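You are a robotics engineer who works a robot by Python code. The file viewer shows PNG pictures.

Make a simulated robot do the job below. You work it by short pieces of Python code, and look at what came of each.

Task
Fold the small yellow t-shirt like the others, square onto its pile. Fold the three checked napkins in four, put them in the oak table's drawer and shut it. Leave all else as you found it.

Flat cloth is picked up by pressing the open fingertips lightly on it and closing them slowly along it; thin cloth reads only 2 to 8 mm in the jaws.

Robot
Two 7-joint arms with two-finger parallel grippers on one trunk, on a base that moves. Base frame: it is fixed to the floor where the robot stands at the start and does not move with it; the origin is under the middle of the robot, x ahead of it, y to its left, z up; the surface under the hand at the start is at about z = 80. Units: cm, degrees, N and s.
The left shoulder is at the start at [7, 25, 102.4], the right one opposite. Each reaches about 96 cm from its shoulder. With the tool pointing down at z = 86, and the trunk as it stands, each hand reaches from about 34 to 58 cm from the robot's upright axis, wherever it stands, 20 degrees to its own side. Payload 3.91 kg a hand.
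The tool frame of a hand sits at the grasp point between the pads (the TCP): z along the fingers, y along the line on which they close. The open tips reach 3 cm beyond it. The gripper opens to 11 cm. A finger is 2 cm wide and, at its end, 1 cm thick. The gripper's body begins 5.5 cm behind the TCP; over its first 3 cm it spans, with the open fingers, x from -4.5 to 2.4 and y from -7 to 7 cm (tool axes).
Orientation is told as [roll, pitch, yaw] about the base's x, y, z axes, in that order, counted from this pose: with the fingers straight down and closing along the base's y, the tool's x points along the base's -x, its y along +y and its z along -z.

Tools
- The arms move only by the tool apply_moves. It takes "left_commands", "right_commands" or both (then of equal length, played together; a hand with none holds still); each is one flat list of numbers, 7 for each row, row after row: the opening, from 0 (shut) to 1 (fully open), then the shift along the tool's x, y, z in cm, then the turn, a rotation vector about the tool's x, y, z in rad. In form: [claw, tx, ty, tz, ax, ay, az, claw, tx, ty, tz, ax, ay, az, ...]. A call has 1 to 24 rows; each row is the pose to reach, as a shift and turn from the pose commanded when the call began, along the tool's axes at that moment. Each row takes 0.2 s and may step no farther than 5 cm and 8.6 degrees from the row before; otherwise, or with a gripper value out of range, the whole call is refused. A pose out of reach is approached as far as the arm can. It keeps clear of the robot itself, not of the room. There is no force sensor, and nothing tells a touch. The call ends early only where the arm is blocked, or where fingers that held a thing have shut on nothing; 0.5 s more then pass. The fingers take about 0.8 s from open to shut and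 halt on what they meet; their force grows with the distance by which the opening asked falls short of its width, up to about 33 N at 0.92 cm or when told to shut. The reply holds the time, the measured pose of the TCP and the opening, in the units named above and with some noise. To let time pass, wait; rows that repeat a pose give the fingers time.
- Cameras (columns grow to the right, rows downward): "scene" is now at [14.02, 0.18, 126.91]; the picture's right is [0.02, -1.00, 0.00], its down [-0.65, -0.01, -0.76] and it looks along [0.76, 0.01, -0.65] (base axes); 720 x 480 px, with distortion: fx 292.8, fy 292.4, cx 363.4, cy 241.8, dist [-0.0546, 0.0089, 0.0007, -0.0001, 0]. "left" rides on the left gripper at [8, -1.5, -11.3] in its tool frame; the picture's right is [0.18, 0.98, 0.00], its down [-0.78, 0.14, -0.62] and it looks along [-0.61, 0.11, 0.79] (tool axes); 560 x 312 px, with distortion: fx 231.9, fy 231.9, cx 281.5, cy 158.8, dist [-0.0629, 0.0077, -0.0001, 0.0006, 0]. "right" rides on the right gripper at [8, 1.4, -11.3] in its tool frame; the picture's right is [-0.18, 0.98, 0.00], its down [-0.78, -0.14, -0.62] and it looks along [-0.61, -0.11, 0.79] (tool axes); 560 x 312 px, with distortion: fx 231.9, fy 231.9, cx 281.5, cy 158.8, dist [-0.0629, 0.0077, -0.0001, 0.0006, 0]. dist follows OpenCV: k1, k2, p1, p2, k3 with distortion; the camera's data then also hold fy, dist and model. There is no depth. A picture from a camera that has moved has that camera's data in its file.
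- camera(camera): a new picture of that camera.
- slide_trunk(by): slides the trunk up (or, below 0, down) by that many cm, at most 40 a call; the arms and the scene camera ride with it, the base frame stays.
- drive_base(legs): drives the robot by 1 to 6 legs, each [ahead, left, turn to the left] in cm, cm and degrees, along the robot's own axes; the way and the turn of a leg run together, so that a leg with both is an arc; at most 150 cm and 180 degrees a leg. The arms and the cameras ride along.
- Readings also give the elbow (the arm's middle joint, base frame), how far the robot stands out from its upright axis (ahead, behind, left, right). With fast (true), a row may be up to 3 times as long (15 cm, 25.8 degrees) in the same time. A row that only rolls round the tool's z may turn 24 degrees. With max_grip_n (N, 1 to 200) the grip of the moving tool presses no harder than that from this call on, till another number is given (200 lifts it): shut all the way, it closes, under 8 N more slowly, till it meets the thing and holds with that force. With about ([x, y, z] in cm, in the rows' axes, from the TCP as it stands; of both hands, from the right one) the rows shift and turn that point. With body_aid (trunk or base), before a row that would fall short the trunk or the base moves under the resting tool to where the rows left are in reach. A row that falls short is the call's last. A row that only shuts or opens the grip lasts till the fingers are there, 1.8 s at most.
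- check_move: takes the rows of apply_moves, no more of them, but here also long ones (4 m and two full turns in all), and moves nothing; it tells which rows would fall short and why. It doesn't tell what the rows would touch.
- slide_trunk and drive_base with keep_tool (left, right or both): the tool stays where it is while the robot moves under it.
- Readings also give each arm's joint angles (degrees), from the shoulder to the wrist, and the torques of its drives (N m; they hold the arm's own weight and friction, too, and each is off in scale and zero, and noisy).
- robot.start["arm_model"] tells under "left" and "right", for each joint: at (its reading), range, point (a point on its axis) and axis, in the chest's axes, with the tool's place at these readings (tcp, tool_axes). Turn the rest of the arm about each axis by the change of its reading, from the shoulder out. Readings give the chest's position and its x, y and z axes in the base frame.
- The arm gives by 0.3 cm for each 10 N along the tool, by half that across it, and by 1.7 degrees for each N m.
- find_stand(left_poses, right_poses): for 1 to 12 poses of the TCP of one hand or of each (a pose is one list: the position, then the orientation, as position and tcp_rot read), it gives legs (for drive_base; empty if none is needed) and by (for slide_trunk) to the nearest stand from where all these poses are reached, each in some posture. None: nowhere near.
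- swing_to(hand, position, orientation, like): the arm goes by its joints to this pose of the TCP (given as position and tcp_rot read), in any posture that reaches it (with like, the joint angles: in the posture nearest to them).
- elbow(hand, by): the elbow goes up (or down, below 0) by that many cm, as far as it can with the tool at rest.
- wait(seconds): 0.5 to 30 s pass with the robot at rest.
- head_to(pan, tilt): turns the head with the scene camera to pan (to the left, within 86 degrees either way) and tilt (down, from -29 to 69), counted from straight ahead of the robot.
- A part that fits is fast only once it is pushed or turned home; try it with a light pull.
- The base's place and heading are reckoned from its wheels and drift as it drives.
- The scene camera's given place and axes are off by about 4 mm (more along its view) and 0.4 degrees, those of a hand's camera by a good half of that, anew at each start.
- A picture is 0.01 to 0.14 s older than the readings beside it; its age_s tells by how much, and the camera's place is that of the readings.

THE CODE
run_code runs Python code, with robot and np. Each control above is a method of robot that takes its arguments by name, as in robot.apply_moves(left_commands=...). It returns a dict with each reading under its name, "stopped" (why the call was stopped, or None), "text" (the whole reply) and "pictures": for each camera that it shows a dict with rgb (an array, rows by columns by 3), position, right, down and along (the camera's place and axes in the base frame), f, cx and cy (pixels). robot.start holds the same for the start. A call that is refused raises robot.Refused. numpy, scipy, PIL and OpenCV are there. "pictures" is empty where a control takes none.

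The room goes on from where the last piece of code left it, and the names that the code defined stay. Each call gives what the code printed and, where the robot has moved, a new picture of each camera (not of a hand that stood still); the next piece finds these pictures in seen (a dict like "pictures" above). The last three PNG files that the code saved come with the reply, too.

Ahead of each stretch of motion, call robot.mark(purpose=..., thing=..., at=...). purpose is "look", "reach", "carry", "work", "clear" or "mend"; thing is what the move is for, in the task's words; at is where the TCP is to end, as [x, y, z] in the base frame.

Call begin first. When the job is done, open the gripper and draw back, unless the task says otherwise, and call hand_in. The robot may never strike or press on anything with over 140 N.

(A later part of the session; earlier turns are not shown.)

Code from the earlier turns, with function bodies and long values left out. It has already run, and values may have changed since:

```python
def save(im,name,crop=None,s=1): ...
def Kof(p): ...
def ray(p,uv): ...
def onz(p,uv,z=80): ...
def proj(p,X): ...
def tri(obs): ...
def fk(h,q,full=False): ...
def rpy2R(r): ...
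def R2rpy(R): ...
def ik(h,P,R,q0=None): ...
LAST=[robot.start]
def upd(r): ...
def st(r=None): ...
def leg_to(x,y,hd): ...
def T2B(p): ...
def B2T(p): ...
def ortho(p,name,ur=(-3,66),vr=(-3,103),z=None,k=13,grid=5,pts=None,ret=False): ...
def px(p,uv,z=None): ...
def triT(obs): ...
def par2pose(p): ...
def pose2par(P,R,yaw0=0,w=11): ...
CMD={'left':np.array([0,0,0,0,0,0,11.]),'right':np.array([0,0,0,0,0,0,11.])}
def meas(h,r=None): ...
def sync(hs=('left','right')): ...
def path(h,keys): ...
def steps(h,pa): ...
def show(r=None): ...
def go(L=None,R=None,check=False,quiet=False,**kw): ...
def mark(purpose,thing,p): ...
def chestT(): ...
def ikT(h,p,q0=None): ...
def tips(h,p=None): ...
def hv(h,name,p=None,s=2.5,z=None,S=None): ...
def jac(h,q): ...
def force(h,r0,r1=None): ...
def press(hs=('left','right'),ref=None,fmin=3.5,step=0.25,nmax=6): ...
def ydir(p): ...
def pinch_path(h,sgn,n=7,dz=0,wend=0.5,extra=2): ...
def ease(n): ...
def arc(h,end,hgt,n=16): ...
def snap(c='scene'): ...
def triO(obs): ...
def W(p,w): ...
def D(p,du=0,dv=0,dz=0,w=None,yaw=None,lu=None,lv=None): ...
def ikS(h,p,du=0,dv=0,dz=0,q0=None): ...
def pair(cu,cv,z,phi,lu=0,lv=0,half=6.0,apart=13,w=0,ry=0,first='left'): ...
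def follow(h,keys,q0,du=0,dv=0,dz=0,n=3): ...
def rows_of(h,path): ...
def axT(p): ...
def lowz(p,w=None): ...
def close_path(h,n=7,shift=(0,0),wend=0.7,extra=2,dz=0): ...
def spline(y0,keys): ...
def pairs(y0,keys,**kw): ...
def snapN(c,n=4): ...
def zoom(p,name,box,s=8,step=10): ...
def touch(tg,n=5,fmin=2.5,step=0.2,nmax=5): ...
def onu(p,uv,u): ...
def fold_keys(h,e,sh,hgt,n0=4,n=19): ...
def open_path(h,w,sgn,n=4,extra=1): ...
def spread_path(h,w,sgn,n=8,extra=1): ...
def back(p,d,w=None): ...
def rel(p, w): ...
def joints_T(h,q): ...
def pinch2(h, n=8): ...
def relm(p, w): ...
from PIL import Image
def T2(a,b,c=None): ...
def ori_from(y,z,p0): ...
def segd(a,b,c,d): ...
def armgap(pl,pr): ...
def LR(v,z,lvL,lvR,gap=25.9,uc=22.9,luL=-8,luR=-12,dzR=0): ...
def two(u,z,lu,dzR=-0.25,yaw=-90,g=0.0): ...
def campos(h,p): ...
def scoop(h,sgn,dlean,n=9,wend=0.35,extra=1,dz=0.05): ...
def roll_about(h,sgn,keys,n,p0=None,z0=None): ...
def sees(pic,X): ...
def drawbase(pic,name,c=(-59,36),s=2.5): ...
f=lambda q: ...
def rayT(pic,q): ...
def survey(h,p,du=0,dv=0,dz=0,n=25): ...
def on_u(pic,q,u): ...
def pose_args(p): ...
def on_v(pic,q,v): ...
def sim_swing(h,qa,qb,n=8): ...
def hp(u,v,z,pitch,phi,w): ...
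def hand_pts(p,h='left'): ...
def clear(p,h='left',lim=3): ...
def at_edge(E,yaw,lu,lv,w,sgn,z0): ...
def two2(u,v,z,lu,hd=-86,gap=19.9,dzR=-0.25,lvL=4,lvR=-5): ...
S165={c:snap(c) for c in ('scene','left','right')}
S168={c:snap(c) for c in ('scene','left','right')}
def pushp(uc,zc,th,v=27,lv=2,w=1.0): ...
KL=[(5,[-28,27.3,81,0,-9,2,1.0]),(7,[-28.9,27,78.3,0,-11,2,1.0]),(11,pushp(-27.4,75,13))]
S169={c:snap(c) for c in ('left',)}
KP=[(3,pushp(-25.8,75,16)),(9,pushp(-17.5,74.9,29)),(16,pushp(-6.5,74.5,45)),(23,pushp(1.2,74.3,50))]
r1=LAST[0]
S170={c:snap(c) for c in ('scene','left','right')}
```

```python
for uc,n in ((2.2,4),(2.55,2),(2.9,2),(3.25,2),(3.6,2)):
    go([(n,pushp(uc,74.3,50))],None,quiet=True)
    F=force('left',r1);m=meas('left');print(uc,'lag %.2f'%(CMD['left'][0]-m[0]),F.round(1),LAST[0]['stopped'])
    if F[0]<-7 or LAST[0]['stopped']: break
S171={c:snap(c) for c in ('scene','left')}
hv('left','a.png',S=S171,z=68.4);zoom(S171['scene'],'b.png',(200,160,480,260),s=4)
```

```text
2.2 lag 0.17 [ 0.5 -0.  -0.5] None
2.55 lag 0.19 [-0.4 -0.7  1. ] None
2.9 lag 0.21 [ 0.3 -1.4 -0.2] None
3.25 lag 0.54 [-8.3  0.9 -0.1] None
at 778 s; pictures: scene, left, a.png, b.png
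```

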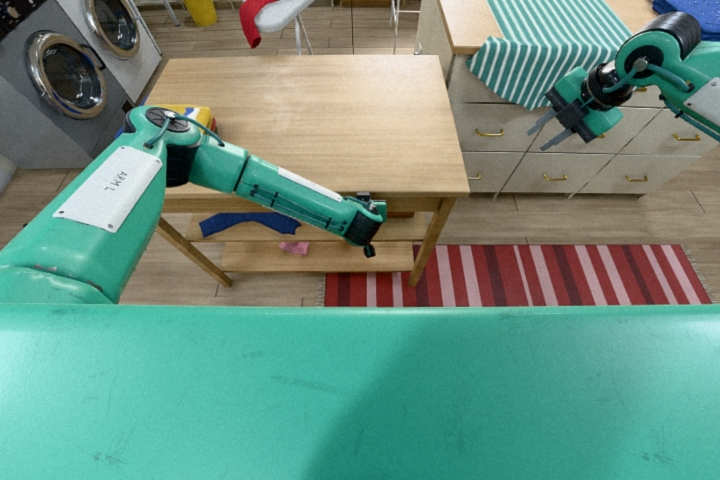

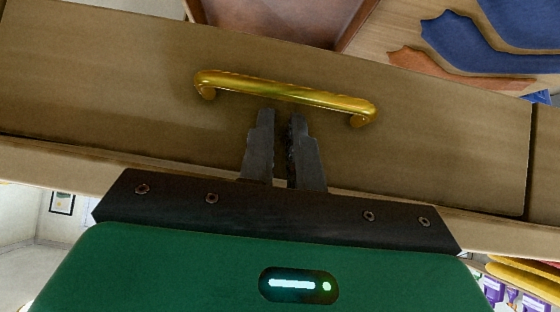

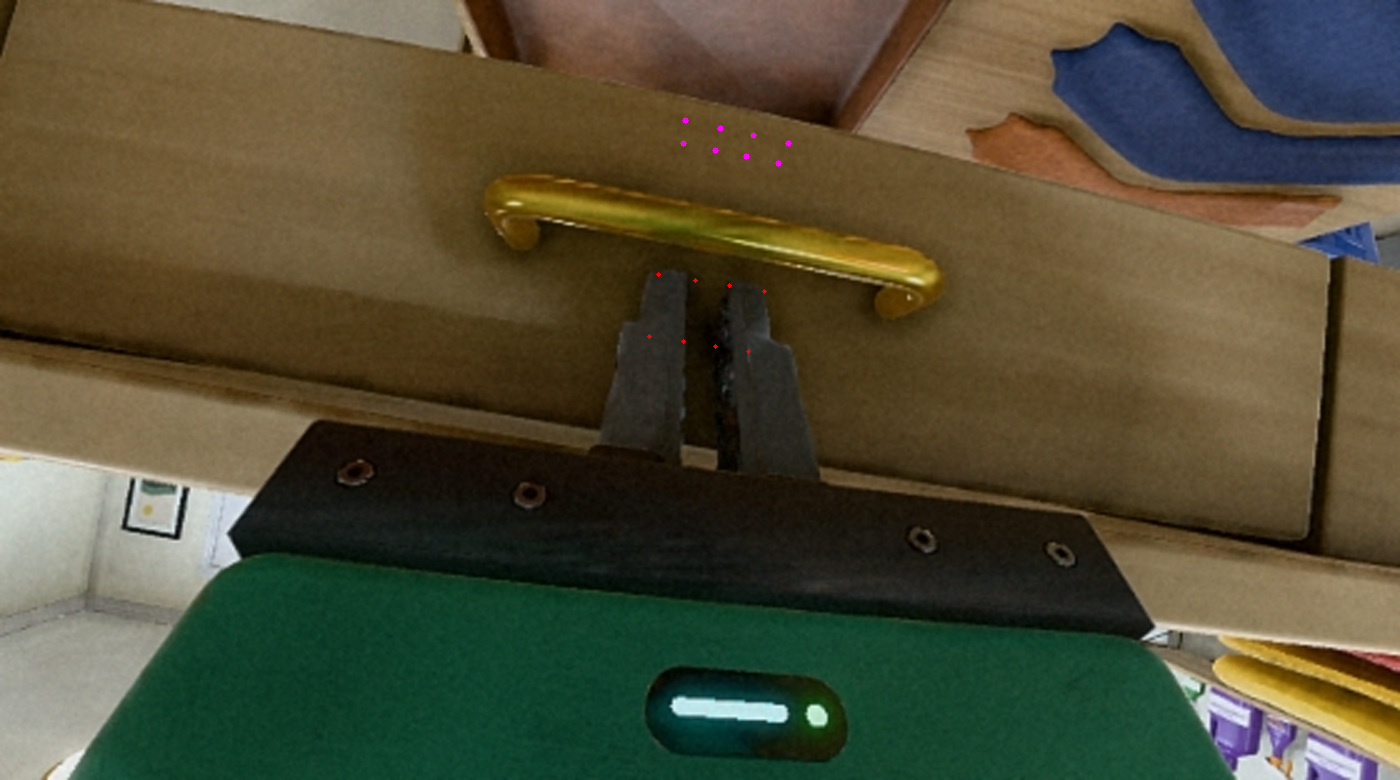

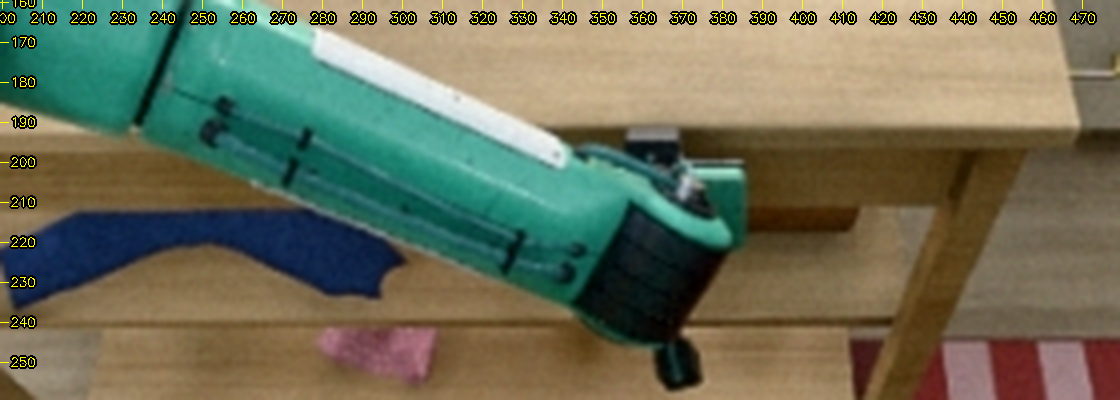

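```python
KL=[(4,[-2.5,27,75.5,0,-48,2,2]),(10,[-11,32,85,-3,-32,3,7]),(18,[-14,52,100,-10,-15,6,11])]
KR=[(18,[-8,-8,101,130,-14,-10,11])]
print([{k:v for k,v in clear(p,lim=2).items() if 'top' in k or 'pile' in k} for p in path('left',KL)]);go(KL,KR,check=True)
mark('clear',"oak table's drawer",KL[-1][1])
go(KL,KR)
S172={c:snap(c) for c in ('scene','left','right')}
Image.fromarray(S172['scene']['rgb']).resize((1440,960),Image.LANCZOS).save('s.png');zoom(S172['scene'],'b.png',(90,85,480,235),s=3.5 if False else 3,step=20);hv('left','a.png',S=S172)
```

```text
[{'fing-top': 1.0}, {'fing-top': 1.0}, {'fing-top': 1.8}, {}, {}, {}, {}, {}, {}, {}, {}, {}, {}, {}, {}, {}, {}, {}]
{'left': array([4.3, 3.3]), 'right': array([0.5, 0. ])} every row is in reach
stopped: None t 782.5
l meas [-13.99  52.24  99.93 -10.02 -14.86   6.19  10.91] cmd [-14.  52. 100. -10. -15.   6.  11.] 
   q [113.8, 65.8, -114.4, 137.6, 82.2, -70.6, 62.5] tq [14.23, -4.82, 8.57, -1.34, -0.48, 0.46, 0.05]
r meas [ -8.    -7.82 101.05 129.98 -14.03 -10.04  10.78] cmd [ -8.  -8. 101. 130. -14. -10.  11.] 
   q [81.2, 77.6, -76.6, 122.8, -91.9, 77.9, 95.2] tq [17.19, 3.32, 11.29, 1.24, -0.19, -0.48, 0.29]
at 783 s; pictures: scene, right, left, s.png, b.png, a.png
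```

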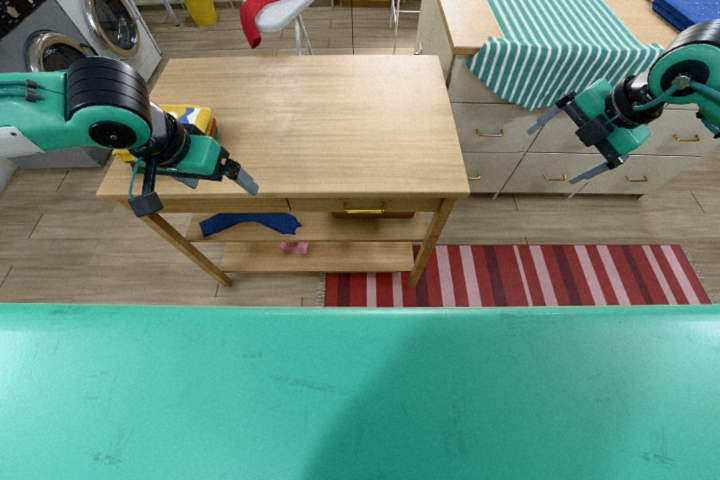

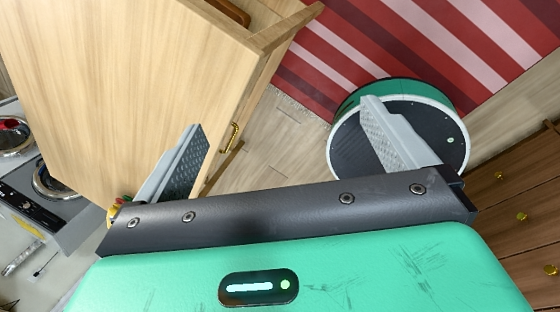

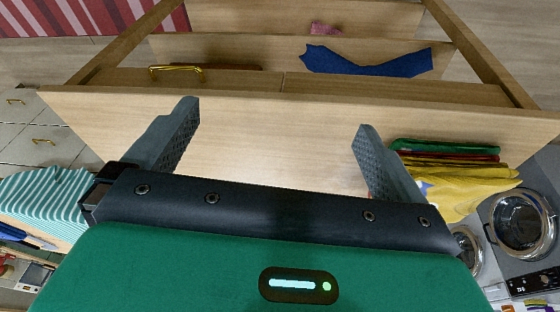

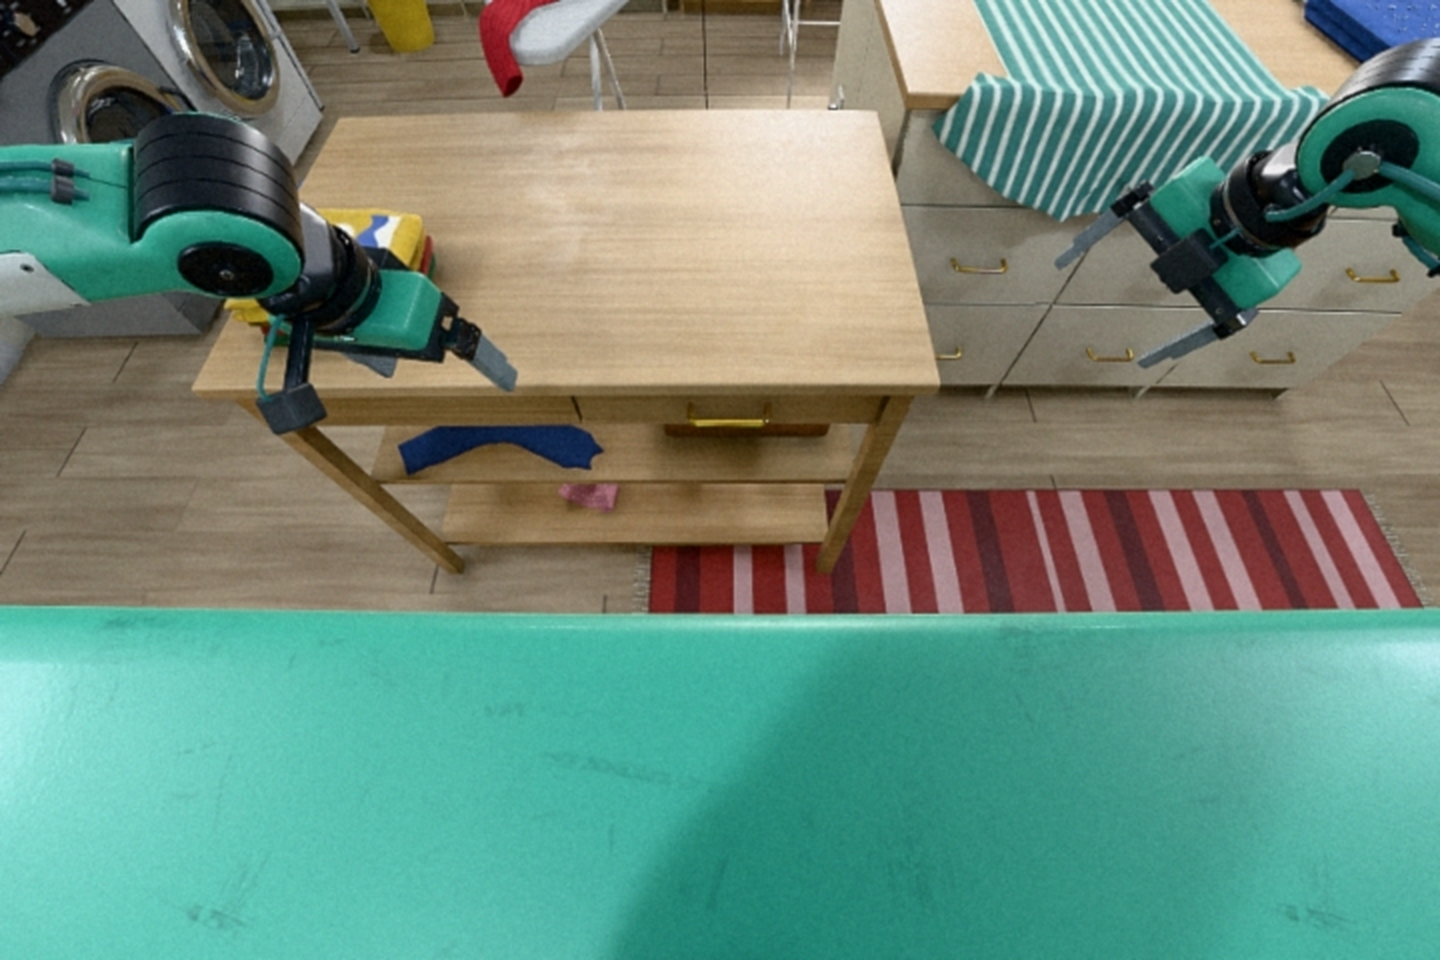

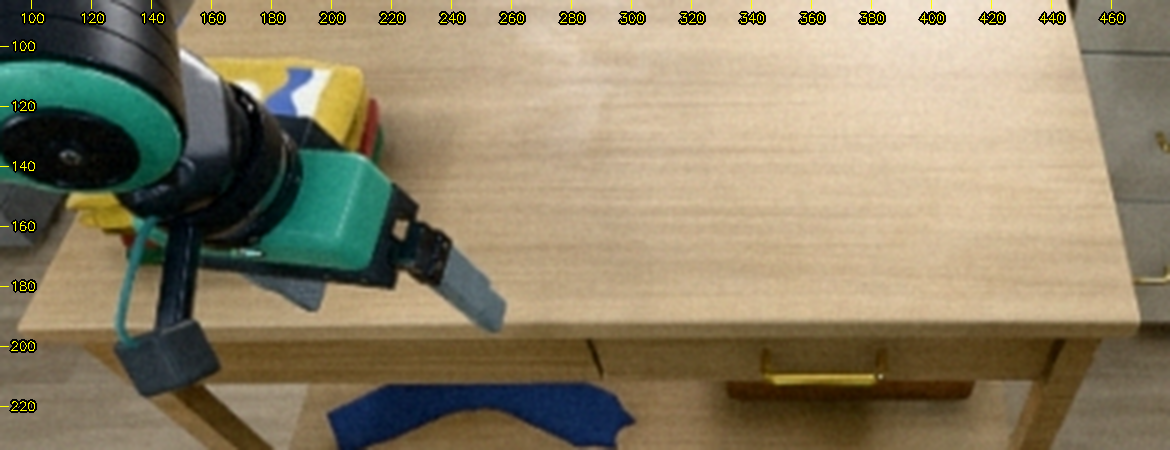

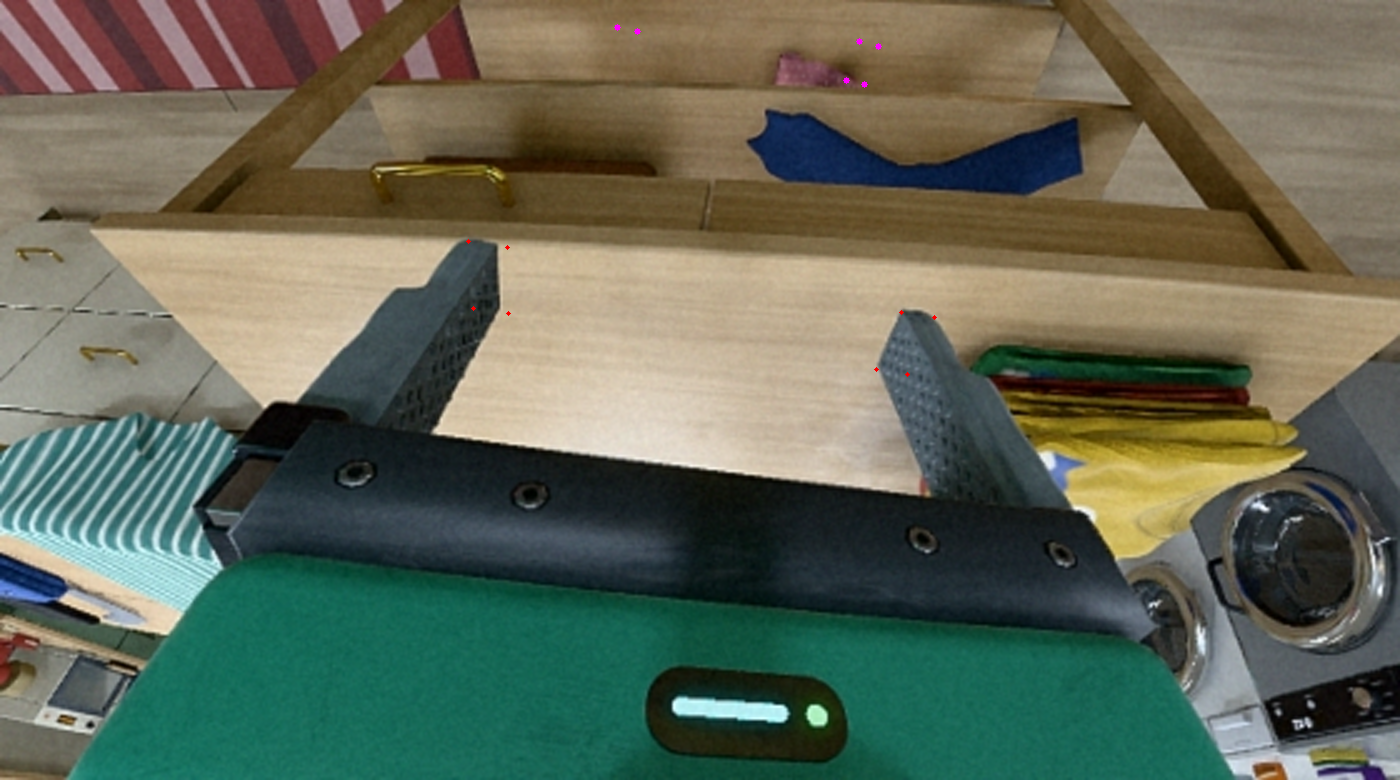

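```python
zoom(S165['scene'],'a.png',(100,90,230,185),s=8)
print('yellow near-left',triT([(S165['scene'],(112,152)),(S172['left'],f((1305,452)))]))
print('green near-left',triT([(S165['scene'],(133,172)),(S172['left'],f((1250,370)))]))
print('green near-right',triT([(S165['scene'],(202,170)),(S172['left'],f((990,348)))]))
print('yellow right corners',px(S165['scene'],(196,156),88).round(1),px(S165['scene'],(209,108),88).round(1),'far-left',px(S165['scene'],(142,105),88).round(1))
```

```text
yellow near-left (array([ 9.85, 95.07, 85.84]), array([0.44, 0.44]))
green near-left (array([10.35, 95.2 , 77.34]), array([0.33, 0.33]))
green near-right (array([10.55, 73.77, 77.22]), array([0.34, 0.34]))
yellow right corners [ 5.9 69.  88. ] [24.2 70.5 88. ] far-left [26.4 91.1 88. ]
at 783 s; pictures: a.png
```

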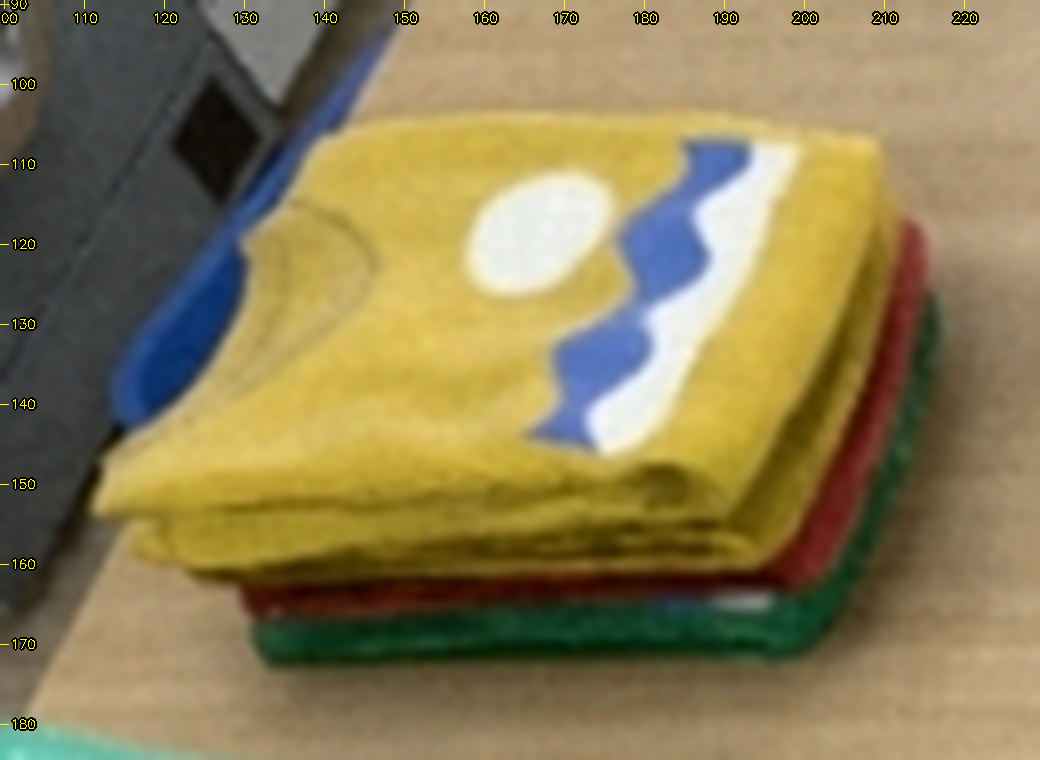

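Request:
hand_in()

```text
Handed in.
```

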